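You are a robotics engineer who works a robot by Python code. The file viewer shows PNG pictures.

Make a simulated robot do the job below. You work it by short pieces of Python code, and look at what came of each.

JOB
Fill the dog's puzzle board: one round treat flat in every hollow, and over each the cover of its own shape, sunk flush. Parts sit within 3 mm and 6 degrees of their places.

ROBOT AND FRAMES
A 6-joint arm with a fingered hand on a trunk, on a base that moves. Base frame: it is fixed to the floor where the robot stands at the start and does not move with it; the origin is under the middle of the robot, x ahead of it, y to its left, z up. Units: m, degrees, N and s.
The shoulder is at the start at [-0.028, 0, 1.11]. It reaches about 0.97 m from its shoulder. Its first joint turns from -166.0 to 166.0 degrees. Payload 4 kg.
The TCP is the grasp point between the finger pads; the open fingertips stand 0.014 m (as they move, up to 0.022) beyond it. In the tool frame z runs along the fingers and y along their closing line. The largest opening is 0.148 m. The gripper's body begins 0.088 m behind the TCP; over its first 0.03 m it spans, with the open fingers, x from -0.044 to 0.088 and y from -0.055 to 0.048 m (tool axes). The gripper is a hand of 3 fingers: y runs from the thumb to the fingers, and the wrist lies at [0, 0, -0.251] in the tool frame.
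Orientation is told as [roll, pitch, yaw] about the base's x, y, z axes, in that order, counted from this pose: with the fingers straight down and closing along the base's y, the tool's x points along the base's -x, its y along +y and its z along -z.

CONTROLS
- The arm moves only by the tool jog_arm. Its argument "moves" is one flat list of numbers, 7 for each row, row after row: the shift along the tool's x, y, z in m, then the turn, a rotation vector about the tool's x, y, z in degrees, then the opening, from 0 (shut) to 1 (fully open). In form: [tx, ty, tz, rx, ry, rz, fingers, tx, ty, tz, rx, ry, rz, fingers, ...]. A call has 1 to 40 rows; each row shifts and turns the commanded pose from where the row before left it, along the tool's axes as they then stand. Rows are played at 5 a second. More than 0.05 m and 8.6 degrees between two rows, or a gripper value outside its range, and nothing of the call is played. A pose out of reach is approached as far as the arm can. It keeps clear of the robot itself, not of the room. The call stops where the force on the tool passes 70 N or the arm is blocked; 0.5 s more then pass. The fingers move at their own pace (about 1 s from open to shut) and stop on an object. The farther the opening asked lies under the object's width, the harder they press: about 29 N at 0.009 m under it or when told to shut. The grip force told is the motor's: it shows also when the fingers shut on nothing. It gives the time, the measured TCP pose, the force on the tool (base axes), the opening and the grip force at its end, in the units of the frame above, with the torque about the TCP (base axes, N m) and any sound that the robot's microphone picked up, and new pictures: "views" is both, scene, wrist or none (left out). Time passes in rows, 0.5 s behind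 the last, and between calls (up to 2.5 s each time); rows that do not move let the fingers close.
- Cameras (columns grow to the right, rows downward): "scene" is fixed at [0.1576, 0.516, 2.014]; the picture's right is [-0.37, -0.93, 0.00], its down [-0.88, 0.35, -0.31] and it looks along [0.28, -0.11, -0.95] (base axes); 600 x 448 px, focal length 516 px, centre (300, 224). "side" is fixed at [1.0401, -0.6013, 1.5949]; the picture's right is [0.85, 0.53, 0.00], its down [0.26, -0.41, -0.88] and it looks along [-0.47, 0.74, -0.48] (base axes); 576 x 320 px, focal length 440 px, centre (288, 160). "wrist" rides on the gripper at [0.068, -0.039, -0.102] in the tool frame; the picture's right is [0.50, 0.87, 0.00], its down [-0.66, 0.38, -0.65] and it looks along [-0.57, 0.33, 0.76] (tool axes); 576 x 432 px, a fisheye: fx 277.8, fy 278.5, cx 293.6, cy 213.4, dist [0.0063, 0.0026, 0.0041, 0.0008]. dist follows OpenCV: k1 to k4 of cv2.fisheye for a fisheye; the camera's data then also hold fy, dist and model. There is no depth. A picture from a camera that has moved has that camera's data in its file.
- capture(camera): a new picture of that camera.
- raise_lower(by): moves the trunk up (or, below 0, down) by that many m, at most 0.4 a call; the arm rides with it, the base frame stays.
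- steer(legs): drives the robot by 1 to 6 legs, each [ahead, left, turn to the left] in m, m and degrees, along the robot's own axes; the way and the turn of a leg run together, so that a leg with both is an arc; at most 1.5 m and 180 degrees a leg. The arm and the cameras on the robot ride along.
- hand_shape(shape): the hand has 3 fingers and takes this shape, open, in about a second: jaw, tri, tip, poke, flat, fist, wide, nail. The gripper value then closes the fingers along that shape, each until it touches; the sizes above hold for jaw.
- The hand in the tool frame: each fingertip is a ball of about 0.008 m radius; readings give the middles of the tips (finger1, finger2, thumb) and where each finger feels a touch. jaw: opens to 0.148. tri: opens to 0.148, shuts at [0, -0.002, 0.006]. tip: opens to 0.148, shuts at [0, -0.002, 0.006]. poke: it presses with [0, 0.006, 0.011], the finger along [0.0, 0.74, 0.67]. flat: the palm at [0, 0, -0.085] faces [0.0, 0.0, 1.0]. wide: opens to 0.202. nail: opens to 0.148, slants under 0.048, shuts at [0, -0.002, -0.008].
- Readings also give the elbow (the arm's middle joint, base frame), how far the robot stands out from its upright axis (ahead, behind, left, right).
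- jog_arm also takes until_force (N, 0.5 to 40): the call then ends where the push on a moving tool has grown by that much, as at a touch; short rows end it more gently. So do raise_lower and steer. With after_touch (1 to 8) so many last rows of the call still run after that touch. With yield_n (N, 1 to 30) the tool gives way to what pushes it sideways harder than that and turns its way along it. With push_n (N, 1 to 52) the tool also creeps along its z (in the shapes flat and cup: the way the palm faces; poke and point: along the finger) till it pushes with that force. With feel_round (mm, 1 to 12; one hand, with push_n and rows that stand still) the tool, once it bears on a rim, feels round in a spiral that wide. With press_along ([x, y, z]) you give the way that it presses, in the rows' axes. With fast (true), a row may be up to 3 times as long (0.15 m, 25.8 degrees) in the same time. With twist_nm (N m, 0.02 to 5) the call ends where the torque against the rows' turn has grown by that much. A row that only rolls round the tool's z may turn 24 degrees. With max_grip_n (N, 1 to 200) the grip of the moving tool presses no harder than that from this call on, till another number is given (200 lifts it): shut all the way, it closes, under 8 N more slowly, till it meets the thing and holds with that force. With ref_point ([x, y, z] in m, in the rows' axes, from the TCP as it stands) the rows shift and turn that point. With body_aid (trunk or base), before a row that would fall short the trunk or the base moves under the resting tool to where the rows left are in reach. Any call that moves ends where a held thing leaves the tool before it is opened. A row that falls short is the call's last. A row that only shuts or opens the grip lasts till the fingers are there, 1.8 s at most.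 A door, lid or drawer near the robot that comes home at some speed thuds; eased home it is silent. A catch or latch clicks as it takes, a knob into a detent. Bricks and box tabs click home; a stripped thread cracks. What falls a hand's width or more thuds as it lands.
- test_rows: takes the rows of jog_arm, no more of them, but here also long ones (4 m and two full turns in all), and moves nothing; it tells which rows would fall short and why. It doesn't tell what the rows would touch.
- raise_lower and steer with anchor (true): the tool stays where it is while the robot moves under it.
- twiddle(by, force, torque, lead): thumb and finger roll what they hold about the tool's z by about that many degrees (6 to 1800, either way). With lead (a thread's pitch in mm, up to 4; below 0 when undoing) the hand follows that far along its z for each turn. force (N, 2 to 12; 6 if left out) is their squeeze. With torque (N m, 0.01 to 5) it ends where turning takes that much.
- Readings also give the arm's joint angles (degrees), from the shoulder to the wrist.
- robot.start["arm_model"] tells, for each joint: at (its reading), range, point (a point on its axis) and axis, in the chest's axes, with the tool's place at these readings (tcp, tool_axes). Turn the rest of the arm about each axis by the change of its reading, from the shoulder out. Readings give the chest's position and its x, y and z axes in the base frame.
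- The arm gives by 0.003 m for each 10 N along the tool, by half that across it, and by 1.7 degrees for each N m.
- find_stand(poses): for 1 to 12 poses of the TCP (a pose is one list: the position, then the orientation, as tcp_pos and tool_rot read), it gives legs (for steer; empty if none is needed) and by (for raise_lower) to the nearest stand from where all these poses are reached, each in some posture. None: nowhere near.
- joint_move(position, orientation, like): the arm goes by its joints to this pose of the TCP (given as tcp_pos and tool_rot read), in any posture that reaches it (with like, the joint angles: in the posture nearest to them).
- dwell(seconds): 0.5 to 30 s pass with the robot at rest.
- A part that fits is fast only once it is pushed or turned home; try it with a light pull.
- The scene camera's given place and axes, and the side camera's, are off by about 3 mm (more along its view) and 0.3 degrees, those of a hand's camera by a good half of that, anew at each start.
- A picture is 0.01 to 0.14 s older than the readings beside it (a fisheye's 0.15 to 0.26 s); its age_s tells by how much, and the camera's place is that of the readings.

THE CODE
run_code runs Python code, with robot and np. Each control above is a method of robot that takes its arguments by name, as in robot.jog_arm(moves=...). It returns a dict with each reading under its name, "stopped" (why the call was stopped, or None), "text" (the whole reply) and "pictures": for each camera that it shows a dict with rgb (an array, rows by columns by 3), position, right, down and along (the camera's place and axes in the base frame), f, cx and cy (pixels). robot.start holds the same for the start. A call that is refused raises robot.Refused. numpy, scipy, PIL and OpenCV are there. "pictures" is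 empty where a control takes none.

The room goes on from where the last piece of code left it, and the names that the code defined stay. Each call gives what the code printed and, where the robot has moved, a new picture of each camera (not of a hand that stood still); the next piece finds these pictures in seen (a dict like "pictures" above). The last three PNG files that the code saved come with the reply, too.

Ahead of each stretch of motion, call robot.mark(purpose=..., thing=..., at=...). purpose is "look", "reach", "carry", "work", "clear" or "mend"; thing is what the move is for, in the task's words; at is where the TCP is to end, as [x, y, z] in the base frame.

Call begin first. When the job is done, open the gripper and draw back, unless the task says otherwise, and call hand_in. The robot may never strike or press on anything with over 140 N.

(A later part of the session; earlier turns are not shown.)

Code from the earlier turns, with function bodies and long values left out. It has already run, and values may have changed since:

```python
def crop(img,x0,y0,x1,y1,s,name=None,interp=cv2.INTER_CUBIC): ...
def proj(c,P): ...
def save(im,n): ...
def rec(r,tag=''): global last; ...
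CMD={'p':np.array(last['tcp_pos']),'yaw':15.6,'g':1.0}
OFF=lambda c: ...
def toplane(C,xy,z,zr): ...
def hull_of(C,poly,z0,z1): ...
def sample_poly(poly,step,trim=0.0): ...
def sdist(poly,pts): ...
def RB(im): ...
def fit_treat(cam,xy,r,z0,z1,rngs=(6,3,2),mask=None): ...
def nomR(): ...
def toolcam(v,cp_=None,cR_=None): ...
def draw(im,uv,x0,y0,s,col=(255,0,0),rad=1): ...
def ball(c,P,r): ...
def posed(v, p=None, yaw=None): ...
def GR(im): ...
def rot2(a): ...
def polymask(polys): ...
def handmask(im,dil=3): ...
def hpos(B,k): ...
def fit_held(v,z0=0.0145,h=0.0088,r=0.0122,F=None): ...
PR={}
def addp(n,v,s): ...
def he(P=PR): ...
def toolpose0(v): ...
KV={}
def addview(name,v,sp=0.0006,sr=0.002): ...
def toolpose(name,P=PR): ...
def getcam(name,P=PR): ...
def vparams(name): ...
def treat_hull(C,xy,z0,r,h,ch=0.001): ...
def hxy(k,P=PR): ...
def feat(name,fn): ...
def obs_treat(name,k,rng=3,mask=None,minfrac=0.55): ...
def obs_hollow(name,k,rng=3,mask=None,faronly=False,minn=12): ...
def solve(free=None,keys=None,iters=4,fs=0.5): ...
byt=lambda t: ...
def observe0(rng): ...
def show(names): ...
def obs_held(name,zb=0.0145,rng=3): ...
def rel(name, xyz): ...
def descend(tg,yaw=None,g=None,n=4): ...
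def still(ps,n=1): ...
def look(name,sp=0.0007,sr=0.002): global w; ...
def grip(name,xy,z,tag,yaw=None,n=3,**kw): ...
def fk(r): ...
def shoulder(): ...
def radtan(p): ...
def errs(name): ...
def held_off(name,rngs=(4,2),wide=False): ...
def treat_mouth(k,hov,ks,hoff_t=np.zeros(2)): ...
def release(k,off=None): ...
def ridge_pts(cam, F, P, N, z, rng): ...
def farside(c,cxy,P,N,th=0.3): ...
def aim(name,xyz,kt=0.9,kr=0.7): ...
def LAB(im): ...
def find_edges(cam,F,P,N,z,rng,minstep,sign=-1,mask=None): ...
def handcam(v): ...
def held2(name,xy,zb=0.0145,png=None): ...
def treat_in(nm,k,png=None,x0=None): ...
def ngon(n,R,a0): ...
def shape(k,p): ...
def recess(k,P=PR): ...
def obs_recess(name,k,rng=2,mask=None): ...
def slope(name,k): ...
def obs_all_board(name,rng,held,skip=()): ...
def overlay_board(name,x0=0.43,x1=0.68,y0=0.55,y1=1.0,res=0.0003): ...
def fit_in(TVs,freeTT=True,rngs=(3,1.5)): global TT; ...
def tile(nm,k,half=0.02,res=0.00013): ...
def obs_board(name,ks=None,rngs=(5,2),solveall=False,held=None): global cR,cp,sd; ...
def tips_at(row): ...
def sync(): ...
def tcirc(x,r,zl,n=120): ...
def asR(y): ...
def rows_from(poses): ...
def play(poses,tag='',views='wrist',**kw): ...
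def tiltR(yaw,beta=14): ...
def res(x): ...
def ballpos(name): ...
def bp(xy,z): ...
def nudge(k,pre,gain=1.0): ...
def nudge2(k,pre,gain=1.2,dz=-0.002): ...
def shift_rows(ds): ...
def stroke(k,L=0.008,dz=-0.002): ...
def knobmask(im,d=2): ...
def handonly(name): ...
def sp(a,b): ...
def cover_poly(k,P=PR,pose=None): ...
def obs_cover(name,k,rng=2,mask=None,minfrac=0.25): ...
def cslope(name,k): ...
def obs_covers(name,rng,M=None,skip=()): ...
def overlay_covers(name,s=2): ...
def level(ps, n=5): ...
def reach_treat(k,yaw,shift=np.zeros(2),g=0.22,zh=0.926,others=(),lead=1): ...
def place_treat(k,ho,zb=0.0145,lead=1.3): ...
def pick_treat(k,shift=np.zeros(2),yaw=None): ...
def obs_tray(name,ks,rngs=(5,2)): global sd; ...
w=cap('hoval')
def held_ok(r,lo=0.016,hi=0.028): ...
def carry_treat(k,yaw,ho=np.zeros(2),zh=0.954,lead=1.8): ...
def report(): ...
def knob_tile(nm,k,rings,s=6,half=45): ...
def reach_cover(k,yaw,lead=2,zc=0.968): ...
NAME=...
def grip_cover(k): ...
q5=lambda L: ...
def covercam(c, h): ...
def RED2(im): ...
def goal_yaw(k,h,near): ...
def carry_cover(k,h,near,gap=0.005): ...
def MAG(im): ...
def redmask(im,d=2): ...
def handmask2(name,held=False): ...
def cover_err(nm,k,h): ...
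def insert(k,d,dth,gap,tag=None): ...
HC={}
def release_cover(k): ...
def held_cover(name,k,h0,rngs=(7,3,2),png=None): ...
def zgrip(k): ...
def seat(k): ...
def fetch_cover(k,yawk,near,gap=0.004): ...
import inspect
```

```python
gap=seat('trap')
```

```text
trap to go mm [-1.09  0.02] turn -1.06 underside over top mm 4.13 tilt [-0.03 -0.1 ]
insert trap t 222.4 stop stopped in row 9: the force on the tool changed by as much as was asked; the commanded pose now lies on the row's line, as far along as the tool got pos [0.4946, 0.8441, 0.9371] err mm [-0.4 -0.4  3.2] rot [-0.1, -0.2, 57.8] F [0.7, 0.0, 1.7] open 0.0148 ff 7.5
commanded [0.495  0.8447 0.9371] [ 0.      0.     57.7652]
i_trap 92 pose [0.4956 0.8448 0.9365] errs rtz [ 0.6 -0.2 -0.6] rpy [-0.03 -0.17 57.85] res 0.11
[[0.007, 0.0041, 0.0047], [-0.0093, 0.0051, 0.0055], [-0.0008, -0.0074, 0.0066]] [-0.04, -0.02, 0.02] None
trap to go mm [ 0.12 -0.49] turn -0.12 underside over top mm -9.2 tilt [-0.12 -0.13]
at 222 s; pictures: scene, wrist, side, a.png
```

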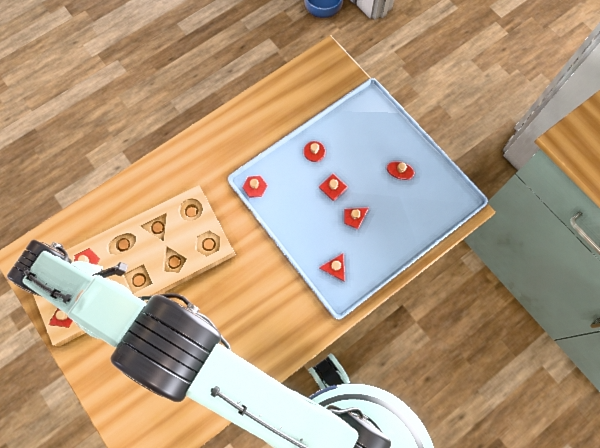

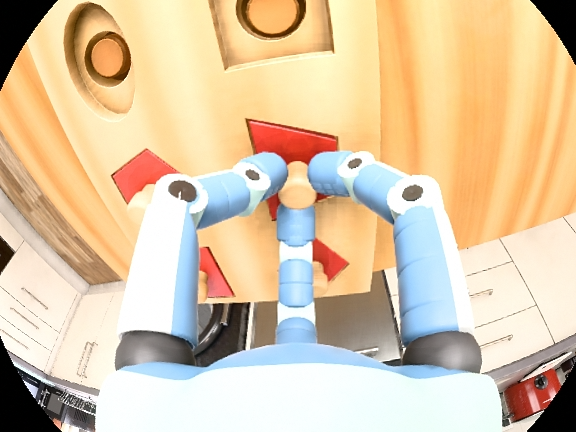

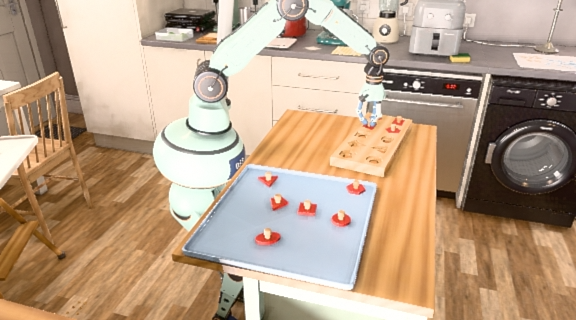

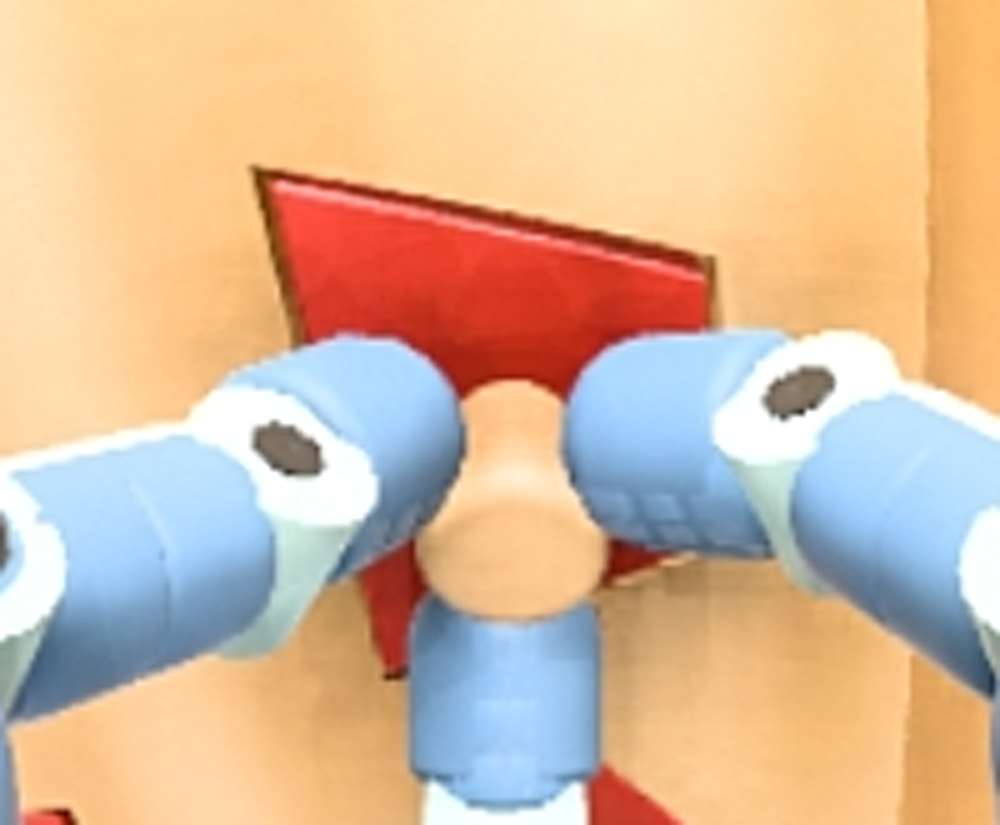

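```python
release_cover('trap'); fetch_cover('oval',-10,41)
```

```text
release c_trap t 223.3 stop None pos [0.4947, 0.8441, 0.9368] err mm [-0.3 -0.6 -0.3] rot [0.0, -0.1, 57.8] F [-0.4, -0.9, -0.1] open 0.0287 ff 0.1
None
24 every row is in reach
hover c_oval t 228.5 stop None pos [0.5287, 0.1199, 0.9405] err mm [-0.3  1.7  0.5] rot [0.1, 0.1, -10.2] F [0.3, 0.4, 0.3] open 0.0282 ff 0.1
{'kite': 49, 'square': 22, 'circle': 24, 'oval': 25} errs rtz [-1.   1.4  0.5] oval [0.5289 0.118 ] -42.7 [20.13 32.45] [0.14, 0.1, 0.22, 0.31]
grip c_oval t 230.7 stop None pos [0.5298, 0.1173, 0.9179] err mm [ 0.9 -0.1  1.1] rot [0.1, 0.2, -10.2] F [-0.8, 0.0, -0.6] open 0.015 ff 7.9
[[0.0064, 0.0048, 0.0061], [-0.0089, 0.0054, 0.0061], [-0.001, -0.009, 0.0062]]
{'kite': 52, 'square': 23, 'circle': 23} start guess [-0.0001  0.0002 -0.5691  0.0316]
held oval xy [1.85 0.07] theta -30.48 zb 31.69 71 res 0.19
25 every row is in reach yaw 36.85442866016082
mouth oval t 235.8 stop None pos [0.5912, 0.7734, 0.9503] err mm [-1.   2.4 -1.2] rot [0.1, -0.2, 36.7] F [-0.7, 0.1, -0.5] open 0.0149 ff 7.7
[[0.0061, 0.0039, 0.0055], [-0.0086, 0.0054, 0.0054], [-0.001, -0.0085, 0.0052]]
held oval xy [2.09 0.18] theta -30.49 zb 31.69 72 res 0.16
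m_oval 164 pose [0.5921 0.7732 0.9511] errs rtz [ 0.9  2.1 -0.3] rpy [ 0.12 -0.23 36.83] res 0.13
oval to go mm [-0.06 -2.63] turn 0.04 underside over top mm 3.68 tilt [-0.11 -0.24]
at 236 s; pictures: scene, wrist, side, b.png, c.png
```

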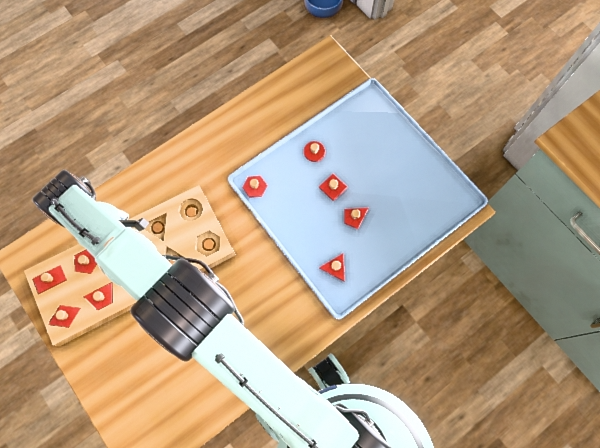

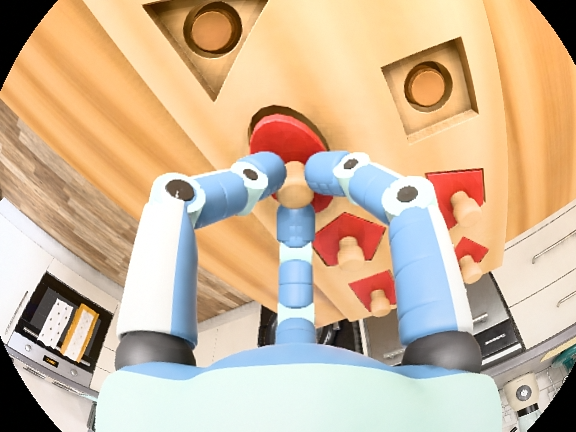

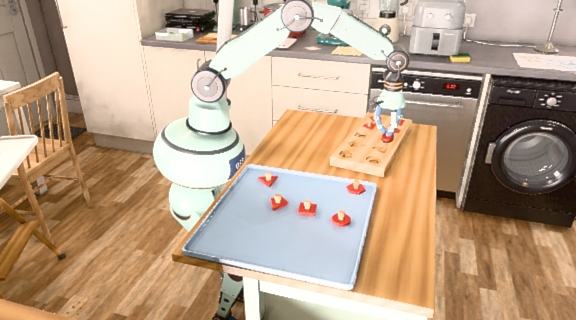

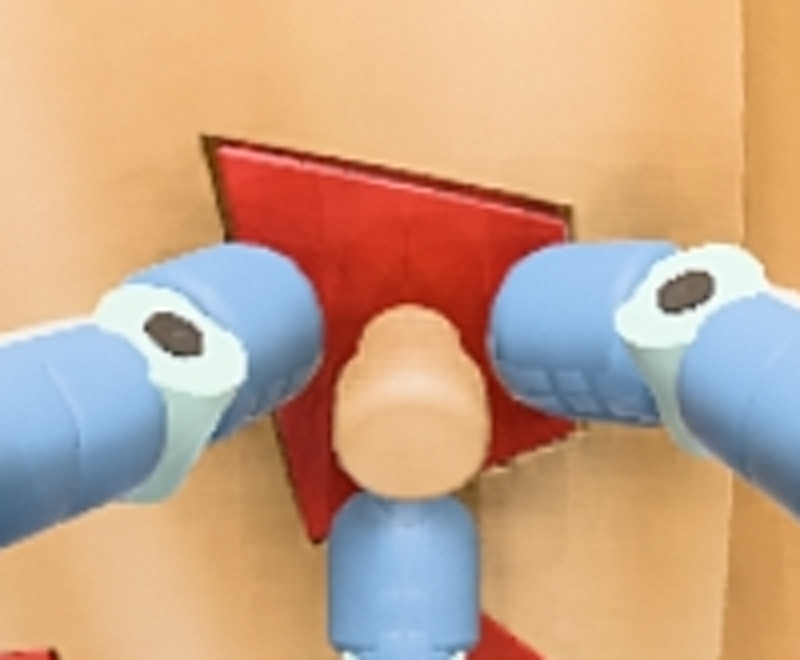

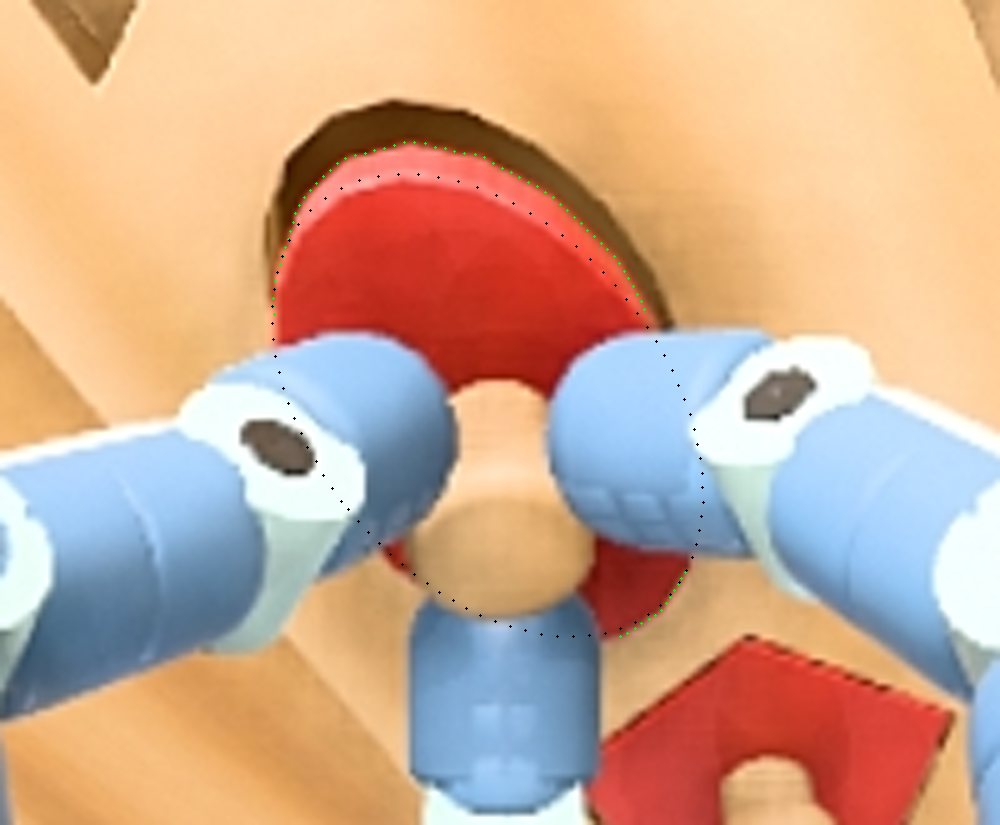

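```python
def nearer(k,to=0.0015):
    h=HC[k]; d,dth,gap=cover_err('m_'+k,k,h); a,b_=radtan(CMD['p']); e=errs('m_'+k)
    d=d+(0.25*e[1]*b_+0.15*e[0]*a)[:2]; y=CMD['yaw']+(dth if k!='circle' else 0); p=np.r_[CMD['p'][:2]+d,CMD['p'][2]-(gap-to)]
    r=play([(p,y,0.0),(p,y,0.0)],'nearer '+k); nm='n_'+k; look(nm,0.0015); obs_board(nm); return cover_err(nm,k,h)
def seat2(k,nm):
    h=HC[k]; d,dth,gap=cover_err(nm,k,h); a,b_=radtan(CMD['p']); e=errs(nm)
    d=d+(0.25*e[1]*b_+0.15*e[0]*a)[:2]
    nm=insert(k,d,dth if k!='circle' else 0,gap)
    d,dth,gap=cover_err(nm,k,h); crop(w['rgb'],195,85,395,250,5,'a.png'); return gap
d,dth,gap=nearer('oval')
if np.linalg.norm(d)<0.0015: seat2('oval','n_oval')
```

```text
oval to go mm [-0.06 -2.63] turn 0.04 underside over top mm 3.68 tilt [-0.11 -0.24]
nearer oval t 236.4 stop None pos [0.5926, 0.7705, 0.95] err mm [0.6 1.6 0.7] rot [0.1, -0.3, 36.7] F [0.5, -0.3, 0.0] open 0.0149 ff 8.2
n_oval 159 pose [0.5925 0.7711 0.95  ] errs rtz [1.4 1.8 0.7] rpy [ 0.14 -0.29 36.83] res 0.12
oval to go mm [-0.47 -0.47] turn 0.04 underside over top mm 2.56 tilt [-0.15 -0.28]
oval to go mm [-0.47 -0.47] turn 0.04 underside over top mm 2.56 tilt [-0.15 -0.28]
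insert oval t 238.0 stop stopped in row 5: the force on the tool changed by as much as was asked; the commanded pose now lies on the row's line, as far along as the tool got pos [0.5913, 0.7689, 0.9448] err mm [-0.3  0.   9.8] rot [0.1, -0.2, 36.7] F [0.0, 0.6, 0.6] open 0.015 ff 8.0
commanded [0.592  0.769  0.9448] [ 0.     -0.0191 36.9056]
i_oval 138 pose [0.5917 0.77   0.9448] errs rtz [0.2 1.1 0. ] rpy [ 0.1  -0.23 36.82] res 0.08
[[0.0058, 0.0041, 0.0063], [-0.01, 0.0049, 0.0055], [-0.0005, -0.009, 0.0059]] [0.01, -0.01, -0.01] None
oval to go mm [0.32 0.58] turn 0.04 underside over top mm -2.61 tilt [-0.12 -0.22]
at 238 s; pictures: scene, wrist, side, a.png
```

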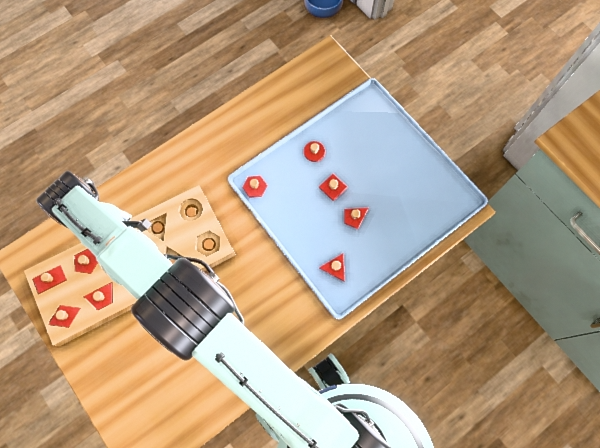

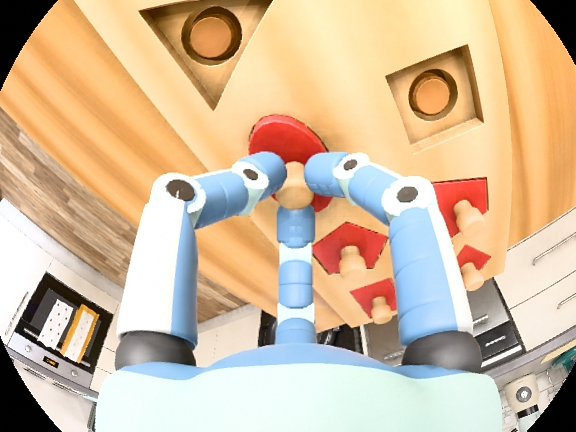

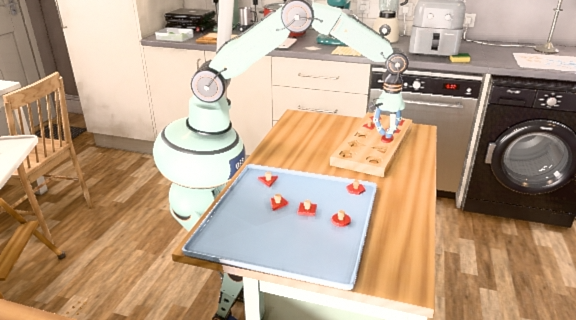

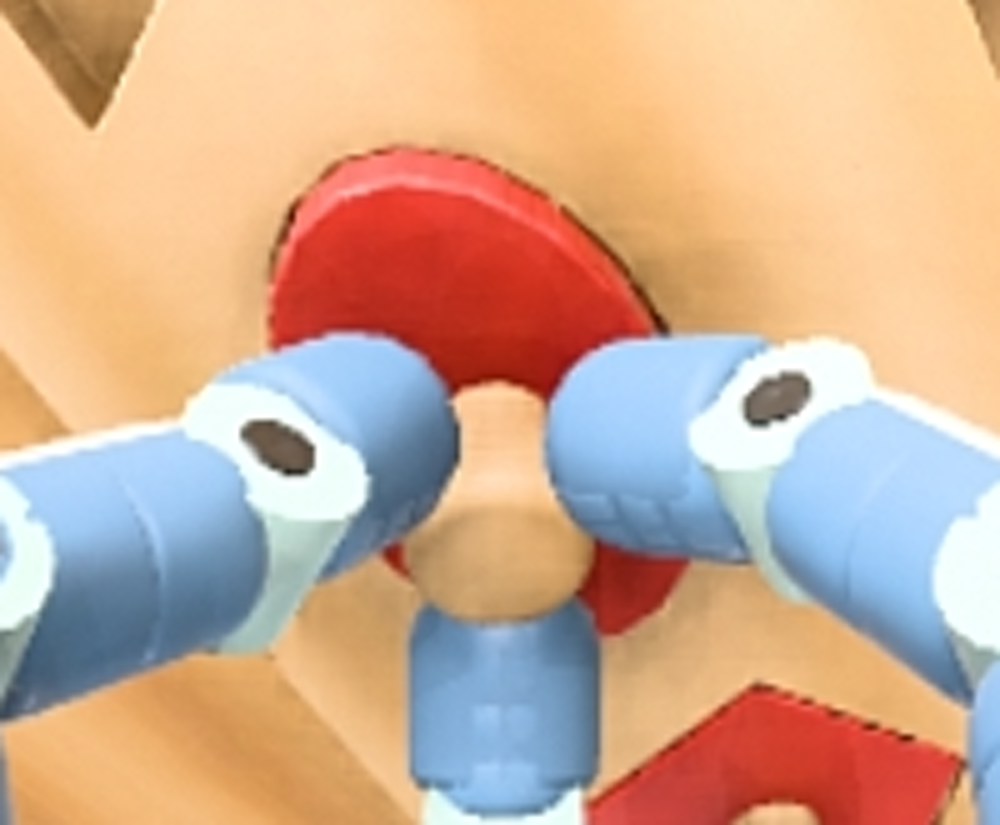

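```python
print({k:np.round(v*1000,2) for k,v in PR.items() if 'oval' in k and not k.startswith('v_')})
ims=[crop(KV[n]['rgb'],240,100,345,220,8) for n in ('n_oval','i_oval')]
from PIL import Image
def cat(ims):
    a=[np.asarray(i) for i in ims]; return np.concatenate(a,1)
Image.fromarray(cat(ims)).save('a.png')
```

```text
{'rs_oval': array([21.28, 33.57]), 'cs_oval': array([20.13, 32.45]), 'c_oval': array([ 528.89,  118.03, -745.25])}
at 238 s; pictures: a.png
```

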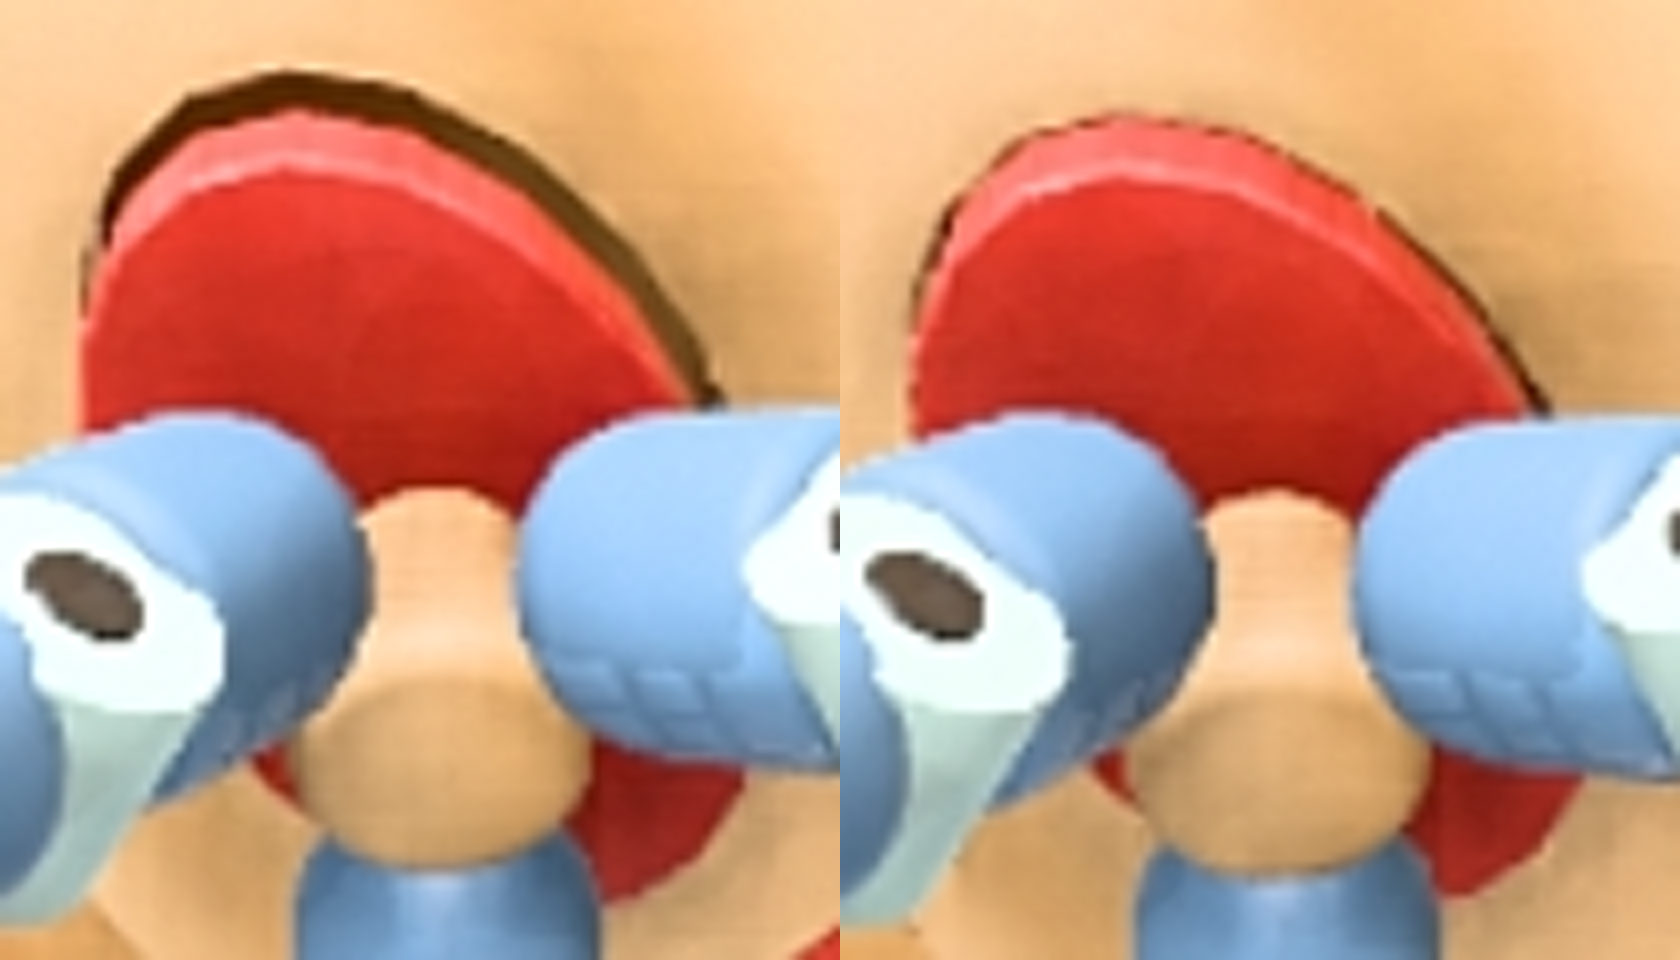

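```python
from scipy.ndimage import map_coordinates, gaussian_filter
A=KV['n_oval']['rgb'].astype(float); B=KV['i_oval']['rgb'].astype(float)
def vshift(x0,x1,y0,y1,ch=None):
    best=[]
    for s in np.arange(-3,3.01,0.05):
        yy,xx=np.mgrid[y0:y1,x0:x1]
        a=np.stack([A[yy,xx,c] for c in range(3)],-1); b=np.stack([map_coordinates(B[...,c],[yy+s,xx],order=3) for c in range(3)],-1)
        a=a-a.mean((0,1)); b=b-b.mean((0,1)); best.append((-(a*b).sum()/np.sqrt((a*a).sum()*(b*b).sum()),s))
    return np.round(min(best),3)
print('near top edge',vshift(272,284,118,126)); print('knob base',vshift(292,300,158,166)); print('knob head far',vshift(291,300,204,212)); print('knob head near',vshift(291,300,181,189)); print('far edge',vshift(315,321,208,215)); print('far left',vshift(273,277,196,202))
c=handcam(KV['i_oval']); h=HC['oval'].copy(); print(h)
def pts(h):
    c2=covercam(c,h)[0]; u=c2['position'][:2]/np.linalg.norm(c2['position'][:2]); ct=PR['ct'][0]
    return proj(c2,np.array([[0,-0.0324,ct],[0,-0.0324,0],[*(u*0.0075),ct],[*(-u*0.009),0.031],[*(u*0.009),0.031],[0,0.0324,ct]]))
p0=pts(h); print(p0.round(1))
for i,(dv,nm) in enumerate([(0.001,'x'),(0.001,'y'),(0.0175,'th'),(-0.001,'up'),(0.0175,'ax'),(0.0175,'ay')]):
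    h2=h.copy(); h2[i]+=dv; print(nm,(pts(h2)-p0)[:,1].round(2))
print(last['wrist_force'] if 'wrist_force' in last else last.keys())
```

```text
near top edge [-0.987  1.2  ]
knob base [-0.974  0.55 ]
knob head far [-0.989  0.85 ]
knob head near [-0.99  1.45]
far edge [-0.977 -0.55 ]
far left [-0.953  0.6  ]
[ 0.0021  0.0002 -0.5321  0.0317  0.      0.    ]
[[261.9 122.7]
 [263.5 116.7]
 [293.9 158.3]
 [293.9 209.3]
 [293.9 179.4]
 [319.9 209.8]]
x [1.61 1.54 1.41 1.32 1.55 1.08]
y [0.88 0.84 0.82 0.76 0.9  0.63]
th [ 0.54  0.52  0.    0.    0.   -0.35]
up [0.75 0.68 0.92 1.28 1.21 1.06]
ax [-0.09  0.06  0.19  0.02 -0.17  0.71]
ay [-0.27 -0.49 -0.32 -0.06  0.31 -0.63]
[0.0, 0.6, 0.6]
at 238 s; pictures: none, as the robot has not moved
```

```python
p0=CMD['p'].copy(); y=CMD['yaw']; xy=p0[:2]+[0.0001,0.0021]
robot.mark(purpose='carry',thing=NAME['oval']+' cover to its recess',at=[*xy,p0[2]-0.0066])
ps=[(np.r_[xy,p0[2]+dz],y,0.0) for dz in (0.0003,0.0,-0.0015,-0.0035,-0.0053,-0.0066,-0.0078,-0.009)]
r=play(ps,'sink oval',until_force=3.5); look('j_oval',0.0015); obs_board('j_oval'); print(r.get('touch'),r['wrist_torque'],r.get('sound'))
cover_err('j_oval','oval',HC['oval']); crop(w['rgb'],195,85,395,250,5,'a.png');
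```

```text
sink oval t 240.4 stop stopped in row 8: the force on the tool changed by as much as was asked; the commanded pose now lies on the row's line, as far along as the tool got pos [0.5918, 0.7704, 0.9371] err mm [-0.3 -0.7  1.3] rot [0.1, -0.3, 36.7] F [-0.1, -0.3, 1.0] open 0.0165 ff 7.8
commanded [0.592  0.771  0.9368] [ 0.0051  0.014  36.9056]
j_oval 147 pose [0.592  0.7712 0.9369] errs rtz [0.  0.1 0.1] rpy [ 0.06 -0.31 36.78] res 0.1
[[0.0061, 0.0038, 0.0053], [-0.0089, 0.0042, 0.0057], [0.0002, -0.0093, 0.006]] [0.05, 0.01, -0.01] None
oval to go mm [-0.02 -0.54] turn 0.08 underside over top mm -10.52 tilt [-0.21 -0.23]
at 240 s; pictures: scene, wrist, side, a.png
```

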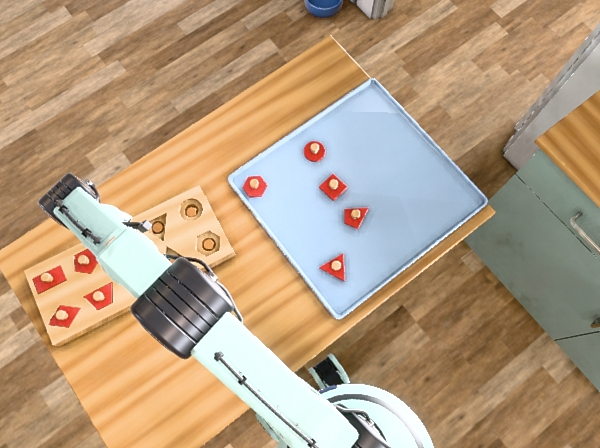

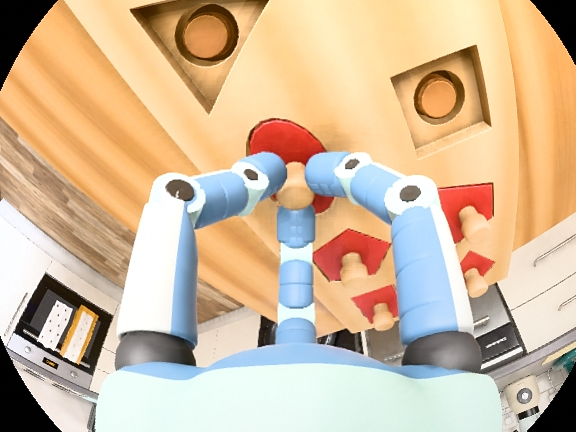

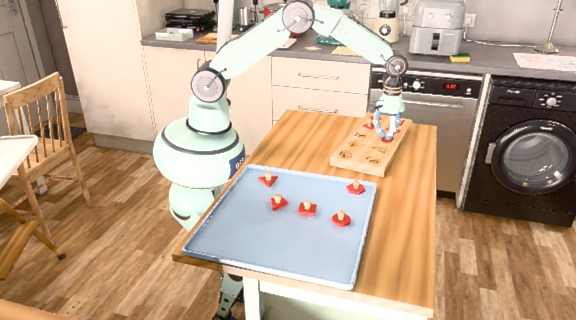

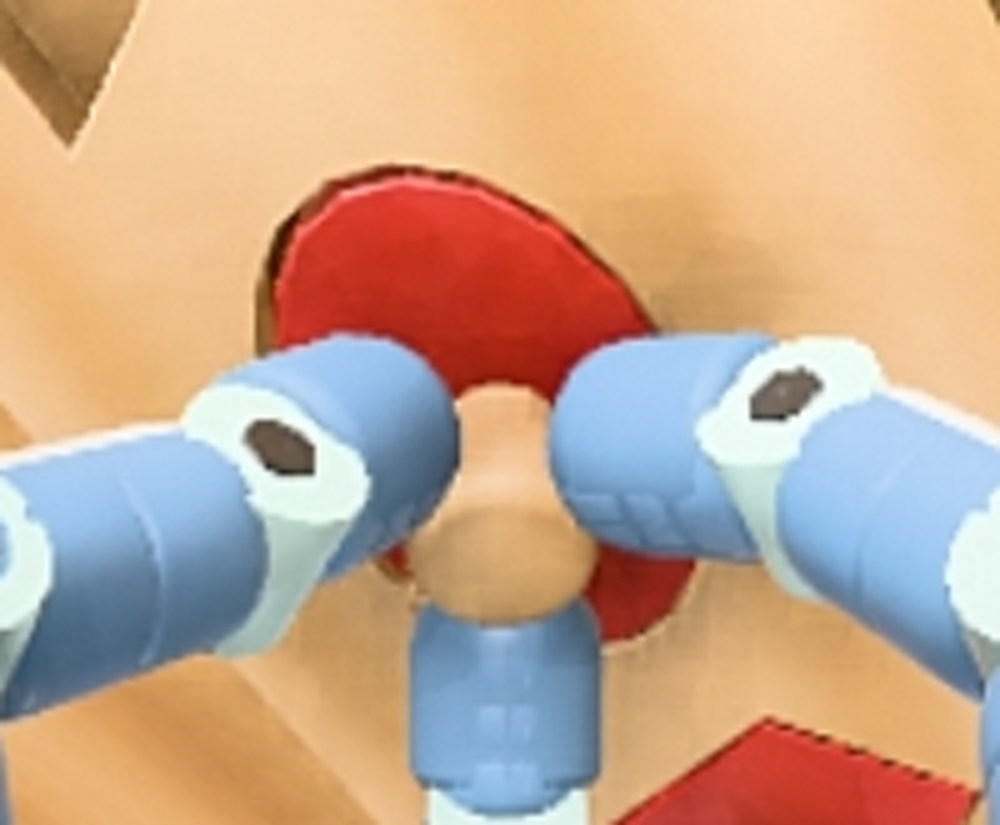

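```python
release_cover('oval'); fetch_cover('square',35,19)
```

```text
release c_oval t 241.6 stop None pos [0.5918, 0.7705, 0.9368] err mm [-0.2 -0.5 -0. ] rot [0.1, -0.2, 36.7] F [0.5, 0.1, -0.4] open 0.0292 ff 0.0
None
17 every row is in reach
hover c_square t 245.2 stop None pos [0.5507, 0.2821, 0.9389] err mm [ 1.1  0.6 -1.1] rot [-0.1, -0.1, 35.0] F [1.2, -0.3, -0.2] open 0.0295 ff 0.0
{'kite': 53, 'hex': 22, 'square': 27, 'tri': 57} errs rtz [-0.4  3.  -0.3] square [0.5496 0.2815] 22.36 [23.76] [0.11, 0.24, 0.29, 0.09]
grip c_square t 247.3 stop None pos [0.5497, 0.2799, 0.9165] err mm [ 0.3 -0.4 -0.3] rot [-0.1, 0.0, 35.0] F [-0.3, 0.2, 0.3] open 0.0158 ff 5.7
[[0.008, 0.0052, 0.0063], [-0.0078, 0.0037, 0.0062], [0.0001, -0.0092, 0.0057]]
{'kite': 51, 'hex': 20, 'tri': 45} start guess [ 0.0005  0.0001 -0.2195  0.0304]
held square xy [0.67 2.79] theta -13.33 zb 30.35 59 res 0.13
20 every row is in reach yaw 19.712814129321618
mouth square t 251.4 stop None pos [0.5035, 0.7587, 0.9486] err mm [-0.9 -0.6 -1.5] rot [0.2, 0.1, 19.8] F [0.2, -0.4, -0.2] open 0.0159 ff 8.2
[[0.0084, 0.0049, 0.0055], [-0.008, 0.0043, 0.0057], [-0.0004, -0.0091, 0.0063]]
held square xy [0.57 3.26] theta -13.68 zb 30.35 57 res 0.18
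m_square 217 pose [0.5034 0.7596 0.9498] errs rtz [-0.7  0.8 -0.4] rpy [ 0.19  0.09 19.83] res 0.12
square to go mm [ 1.37 -0.82] turn 0.23 underside over top mm 3.64 tilt [ 0.15 -0.14]
at 251 s; pictures: scene, wrist, side, b.png, c.png
```

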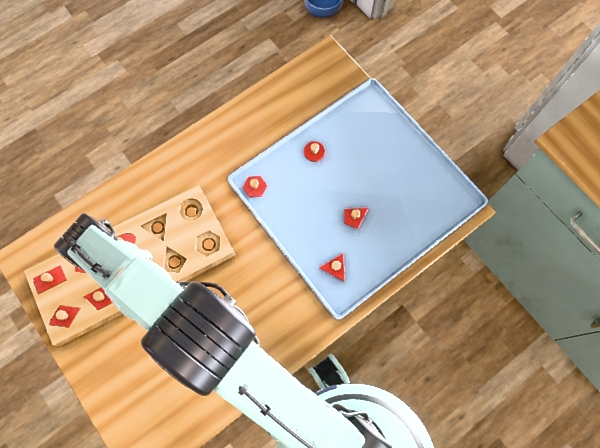

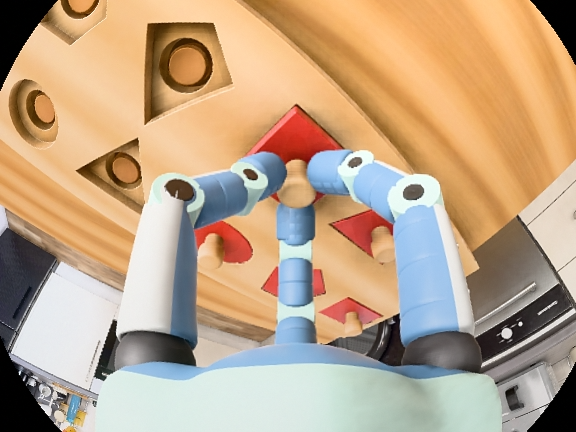

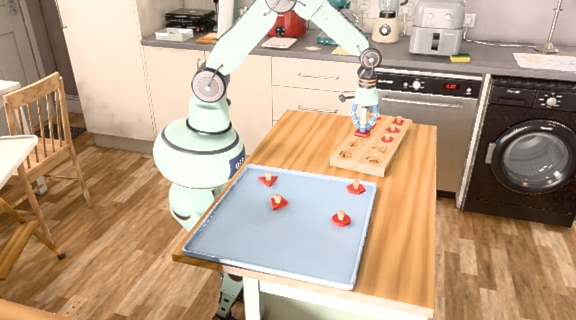

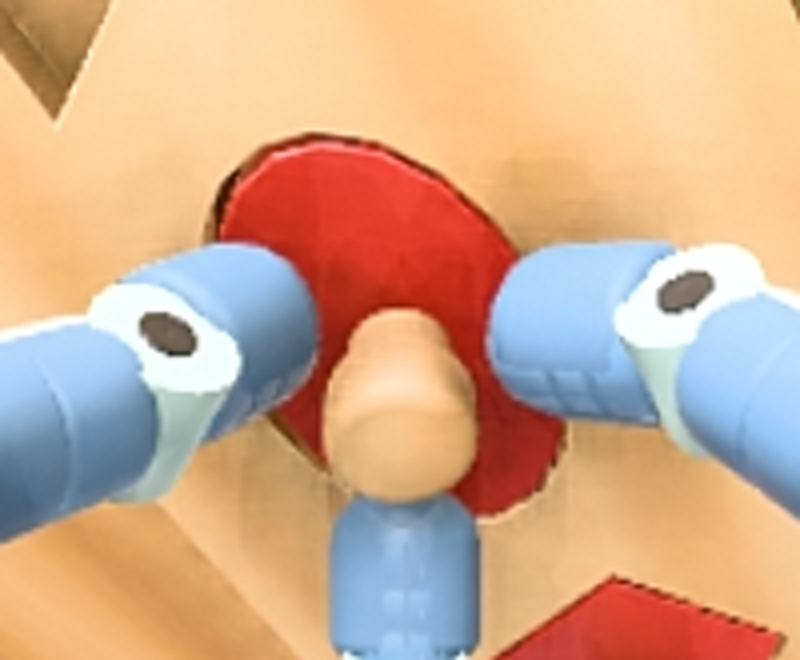

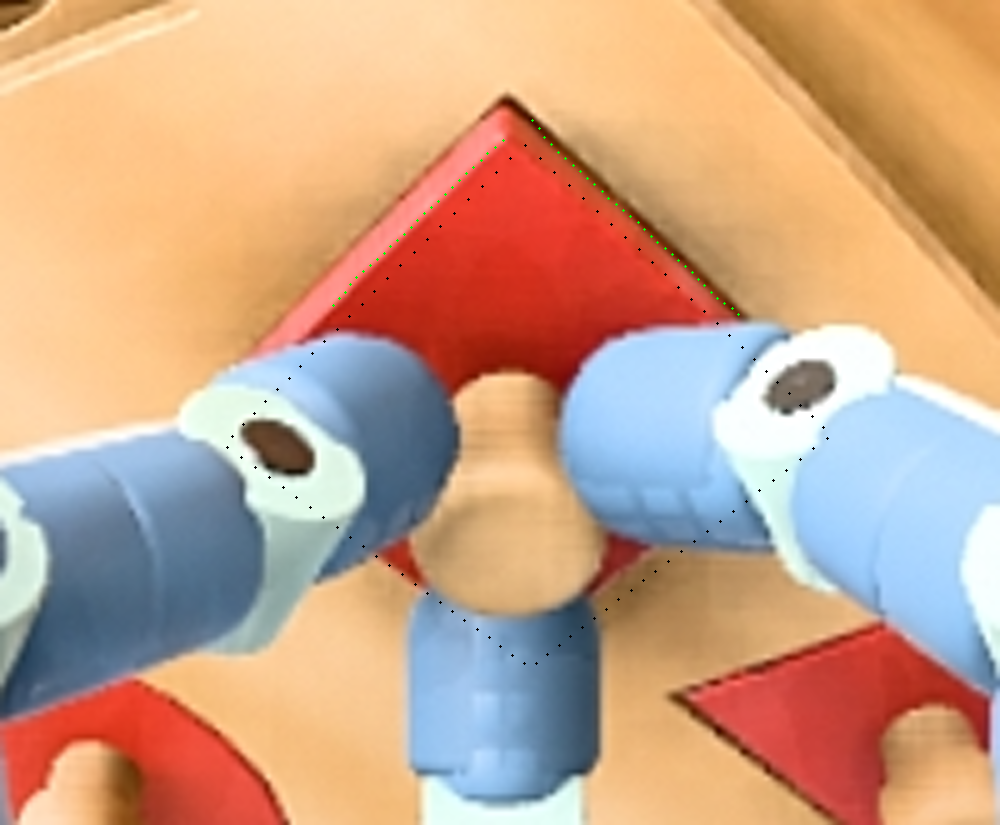

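```python
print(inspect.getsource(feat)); print(MAG); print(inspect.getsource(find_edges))
h=HC['square'].copy(); h[0]=0.0002; h[1]=0.0007
h1=held_cover('gc_square','square',h,rngs=(2,2))
HC['square']=held_cover('m_square','square',h,rngs=(2,2),png='c.png'); cover_err('m_square','square',HC['square'])
```

```text
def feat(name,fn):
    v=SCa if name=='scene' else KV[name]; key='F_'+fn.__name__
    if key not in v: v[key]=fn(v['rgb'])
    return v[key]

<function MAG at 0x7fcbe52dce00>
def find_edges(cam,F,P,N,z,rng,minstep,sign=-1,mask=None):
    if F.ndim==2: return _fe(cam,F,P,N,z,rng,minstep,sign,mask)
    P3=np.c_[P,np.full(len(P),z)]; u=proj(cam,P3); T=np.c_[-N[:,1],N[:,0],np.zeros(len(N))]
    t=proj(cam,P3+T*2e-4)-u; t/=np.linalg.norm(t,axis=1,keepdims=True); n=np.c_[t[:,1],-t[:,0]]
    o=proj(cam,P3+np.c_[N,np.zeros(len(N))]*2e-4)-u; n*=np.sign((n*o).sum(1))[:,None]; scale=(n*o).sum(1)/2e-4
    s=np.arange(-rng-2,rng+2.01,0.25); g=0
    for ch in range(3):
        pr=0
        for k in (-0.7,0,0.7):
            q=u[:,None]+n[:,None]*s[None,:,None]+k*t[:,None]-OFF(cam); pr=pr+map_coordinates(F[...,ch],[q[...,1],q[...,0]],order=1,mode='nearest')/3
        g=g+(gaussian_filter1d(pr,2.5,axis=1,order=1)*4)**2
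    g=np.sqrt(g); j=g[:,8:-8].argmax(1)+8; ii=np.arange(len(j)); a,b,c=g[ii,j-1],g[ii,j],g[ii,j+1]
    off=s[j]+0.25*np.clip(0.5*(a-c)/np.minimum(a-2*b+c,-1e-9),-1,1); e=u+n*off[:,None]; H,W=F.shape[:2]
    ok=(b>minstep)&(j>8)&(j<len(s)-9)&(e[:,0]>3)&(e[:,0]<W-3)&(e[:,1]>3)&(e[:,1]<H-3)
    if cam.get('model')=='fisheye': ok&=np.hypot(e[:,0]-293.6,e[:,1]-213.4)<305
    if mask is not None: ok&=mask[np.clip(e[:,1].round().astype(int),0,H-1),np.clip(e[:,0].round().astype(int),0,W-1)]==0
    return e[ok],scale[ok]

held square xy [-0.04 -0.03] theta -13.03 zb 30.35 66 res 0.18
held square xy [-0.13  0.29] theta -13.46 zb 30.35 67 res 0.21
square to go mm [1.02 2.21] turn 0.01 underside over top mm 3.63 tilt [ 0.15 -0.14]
at 251 s; pictures: c.png
```

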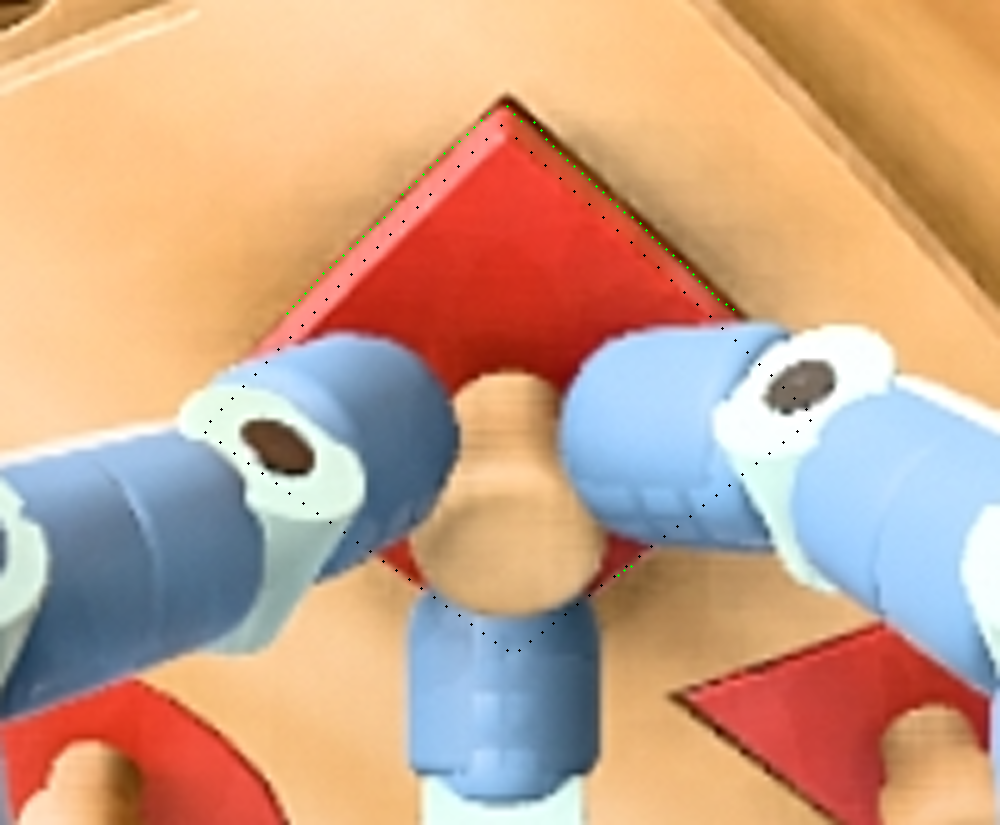

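```python
print({k:np.round(v*1000,2) for k,v in PR.items() if 'square' in k and not k.startswith('v_')},PR['ct'],PR['bias3'])
ims=[crop(KV[n]['rgb'],245,95,350,215,8) for n in ('gc_square','m_square')]
Image.fromarray(cat(ims)).save('a.png')
im=KV['m_square']['rgb']
for x in (272,282,310,322): print(x,[(yy,tuple(int(v) for v in im[yy,x])) for yy in range(104+int(abs(x-296.5)*0.95)-3,104+int(abs(x-296.5)*0.95)+12)])
```

```text
{'rs_square': array([24.92]), 'cs_square': array([23.76]), 'c_square': array([549.64, 281.49, 390.18])} [0.0084] [-0.0907]
272 [(124, (216, 161, 110)), (125, (214, 155, 107)), (126, (192, 126, 83)), (127, (194, 117, 82)), (128, (226, 134, 109)), (129, (251, 147, 132)), (130, (255, 145, 135)), (131, (255, 143, 136)), (132, (255, 147, 139)), (133, (255, 153, 145)), (134, (255, 134, 125)), (135, (241, 97, 86)), (136, (216, 59, 46)), (137, (207, 45, 29)), (138, (207, 44, 28))]
282 [(114, (235, 181, 128)), (115, (232, 171, 121)), (116, (206, 130, 87)), (117, (204, 107, 74)), (118, (235, 123, 99)), (119, (255, 139, 122)), (120, (255, 144, 132)), (121, (255, 143, 134)), (122, (255, 146, 138)), (123, (255, 146, 140)), (124, (255, 147, 140)), (125, (252, 112, 101)), (126, (235, 77, 64)), (127, (230, 61, 45)), (128, (229, 57, 39))]
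310 [(113, (197, 155, 106)), (114, (191, 150, 103)), (115, (172, 130, 83)), (116, (131, 84, 37)), (117, (109, 50, 5)), (118, (146, 67, 25)), (119, (182, 80, 43)), (120, (202, 84, 49)), (121, (211, 83, 49)), (122, (217, 81, 49)), (123, (224, 80, 50)), (124, (230, 74, 48)), (125, (236, 69, 47)), (126, (236, 63, 44)), (127, (238, 64, 46))]
322 [(125, (194, 154, 108)), (126, (178, 137, 93)), (127, (130, 82, 43)), (128, (96, 32, 0)), (129, (135, 49, 15)), (130, (193, 87, 53)), (131, (198, 78, 44)), (132, (203, 74, 42)), (133, (206, 70, 40)), (134, (209, 64, 37)), (135, (210, 56, 34)), (136, (216, 56, 37)), (137, (229, 66, 48)), (138, (223, 61, 43)), (139, (219, 60, 42))]
at 251 s; pictures: a.png
```

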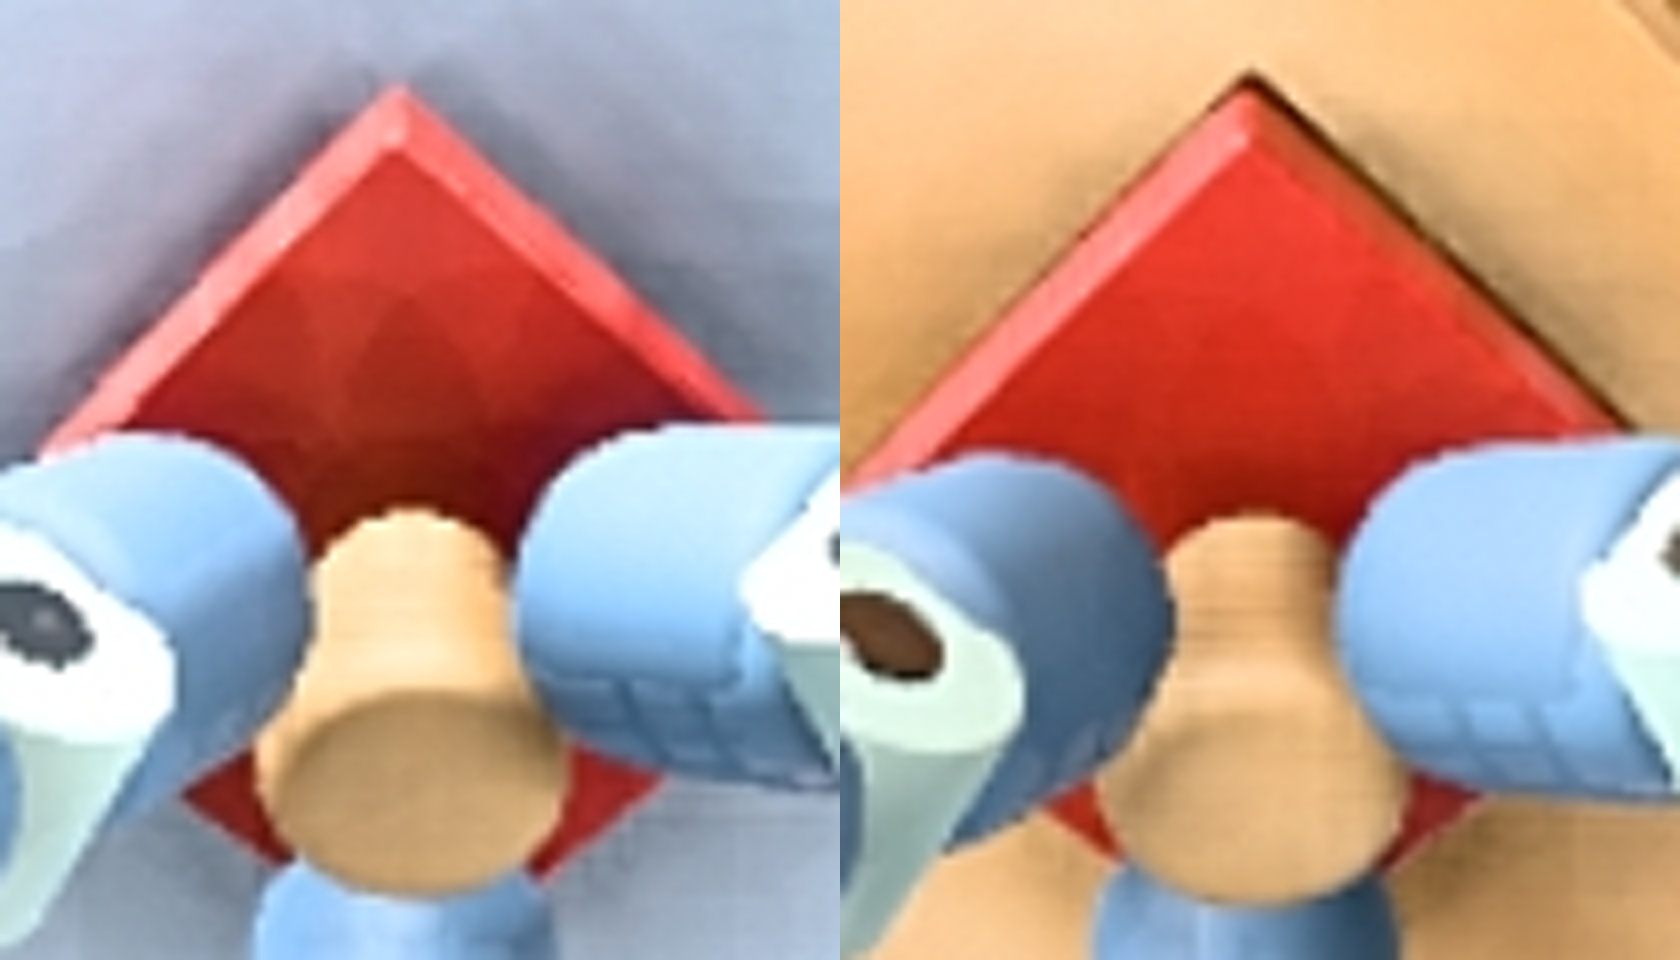

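```python
h=HC['square']; h[0]=0.0001; h[1]=0.00035; h[2]=np.radians(-13.7)
d,dth,gap=nearer('square',0.002)
hh=held_cover('n_square','square',h,rngs=(2,1.5),png='c.png'); d2,_,_=cover_err('n_square','square',hh)
if np.linalg.norm(d)<0.0013 and np.linalg.norm(d-d2)<0.0006: seat2('square','n_square')
```

```text
square to go mm [0.82 2.08] turn 0.25 underside over top mm 3.63 tilt [ 0.15 -0.14]
nearer square t 251.9 stop None pos [0.5047, 0.7619, 0.947] err mm [-0.4  0.4 -1.5] rot [0.1, 0.1, 19.8] F [0.4, 0.2, 0.1] open 0.0159 ff 8.2
n_square 220 pose [0.5036 0.7603 0.9487] errs rtz [-1.9 -0.3  0.2] rpy [ 0.12  0.12 19.83] res 0.16
square to go mm [0.59 1.48] turn 0.24 underside over top mm 2.56 tilt [ 0.15 -0.07]
held square xy [-0.17  0.17] theta -13.35 zb 30.35 68 res 0.19
square to go mm [0.78 1.73] turn -0.11 underside over top mm 2.56 tilt [ 0.15 -0.07]
at 252 s; pictures: scene, wrist, side, c.png
```

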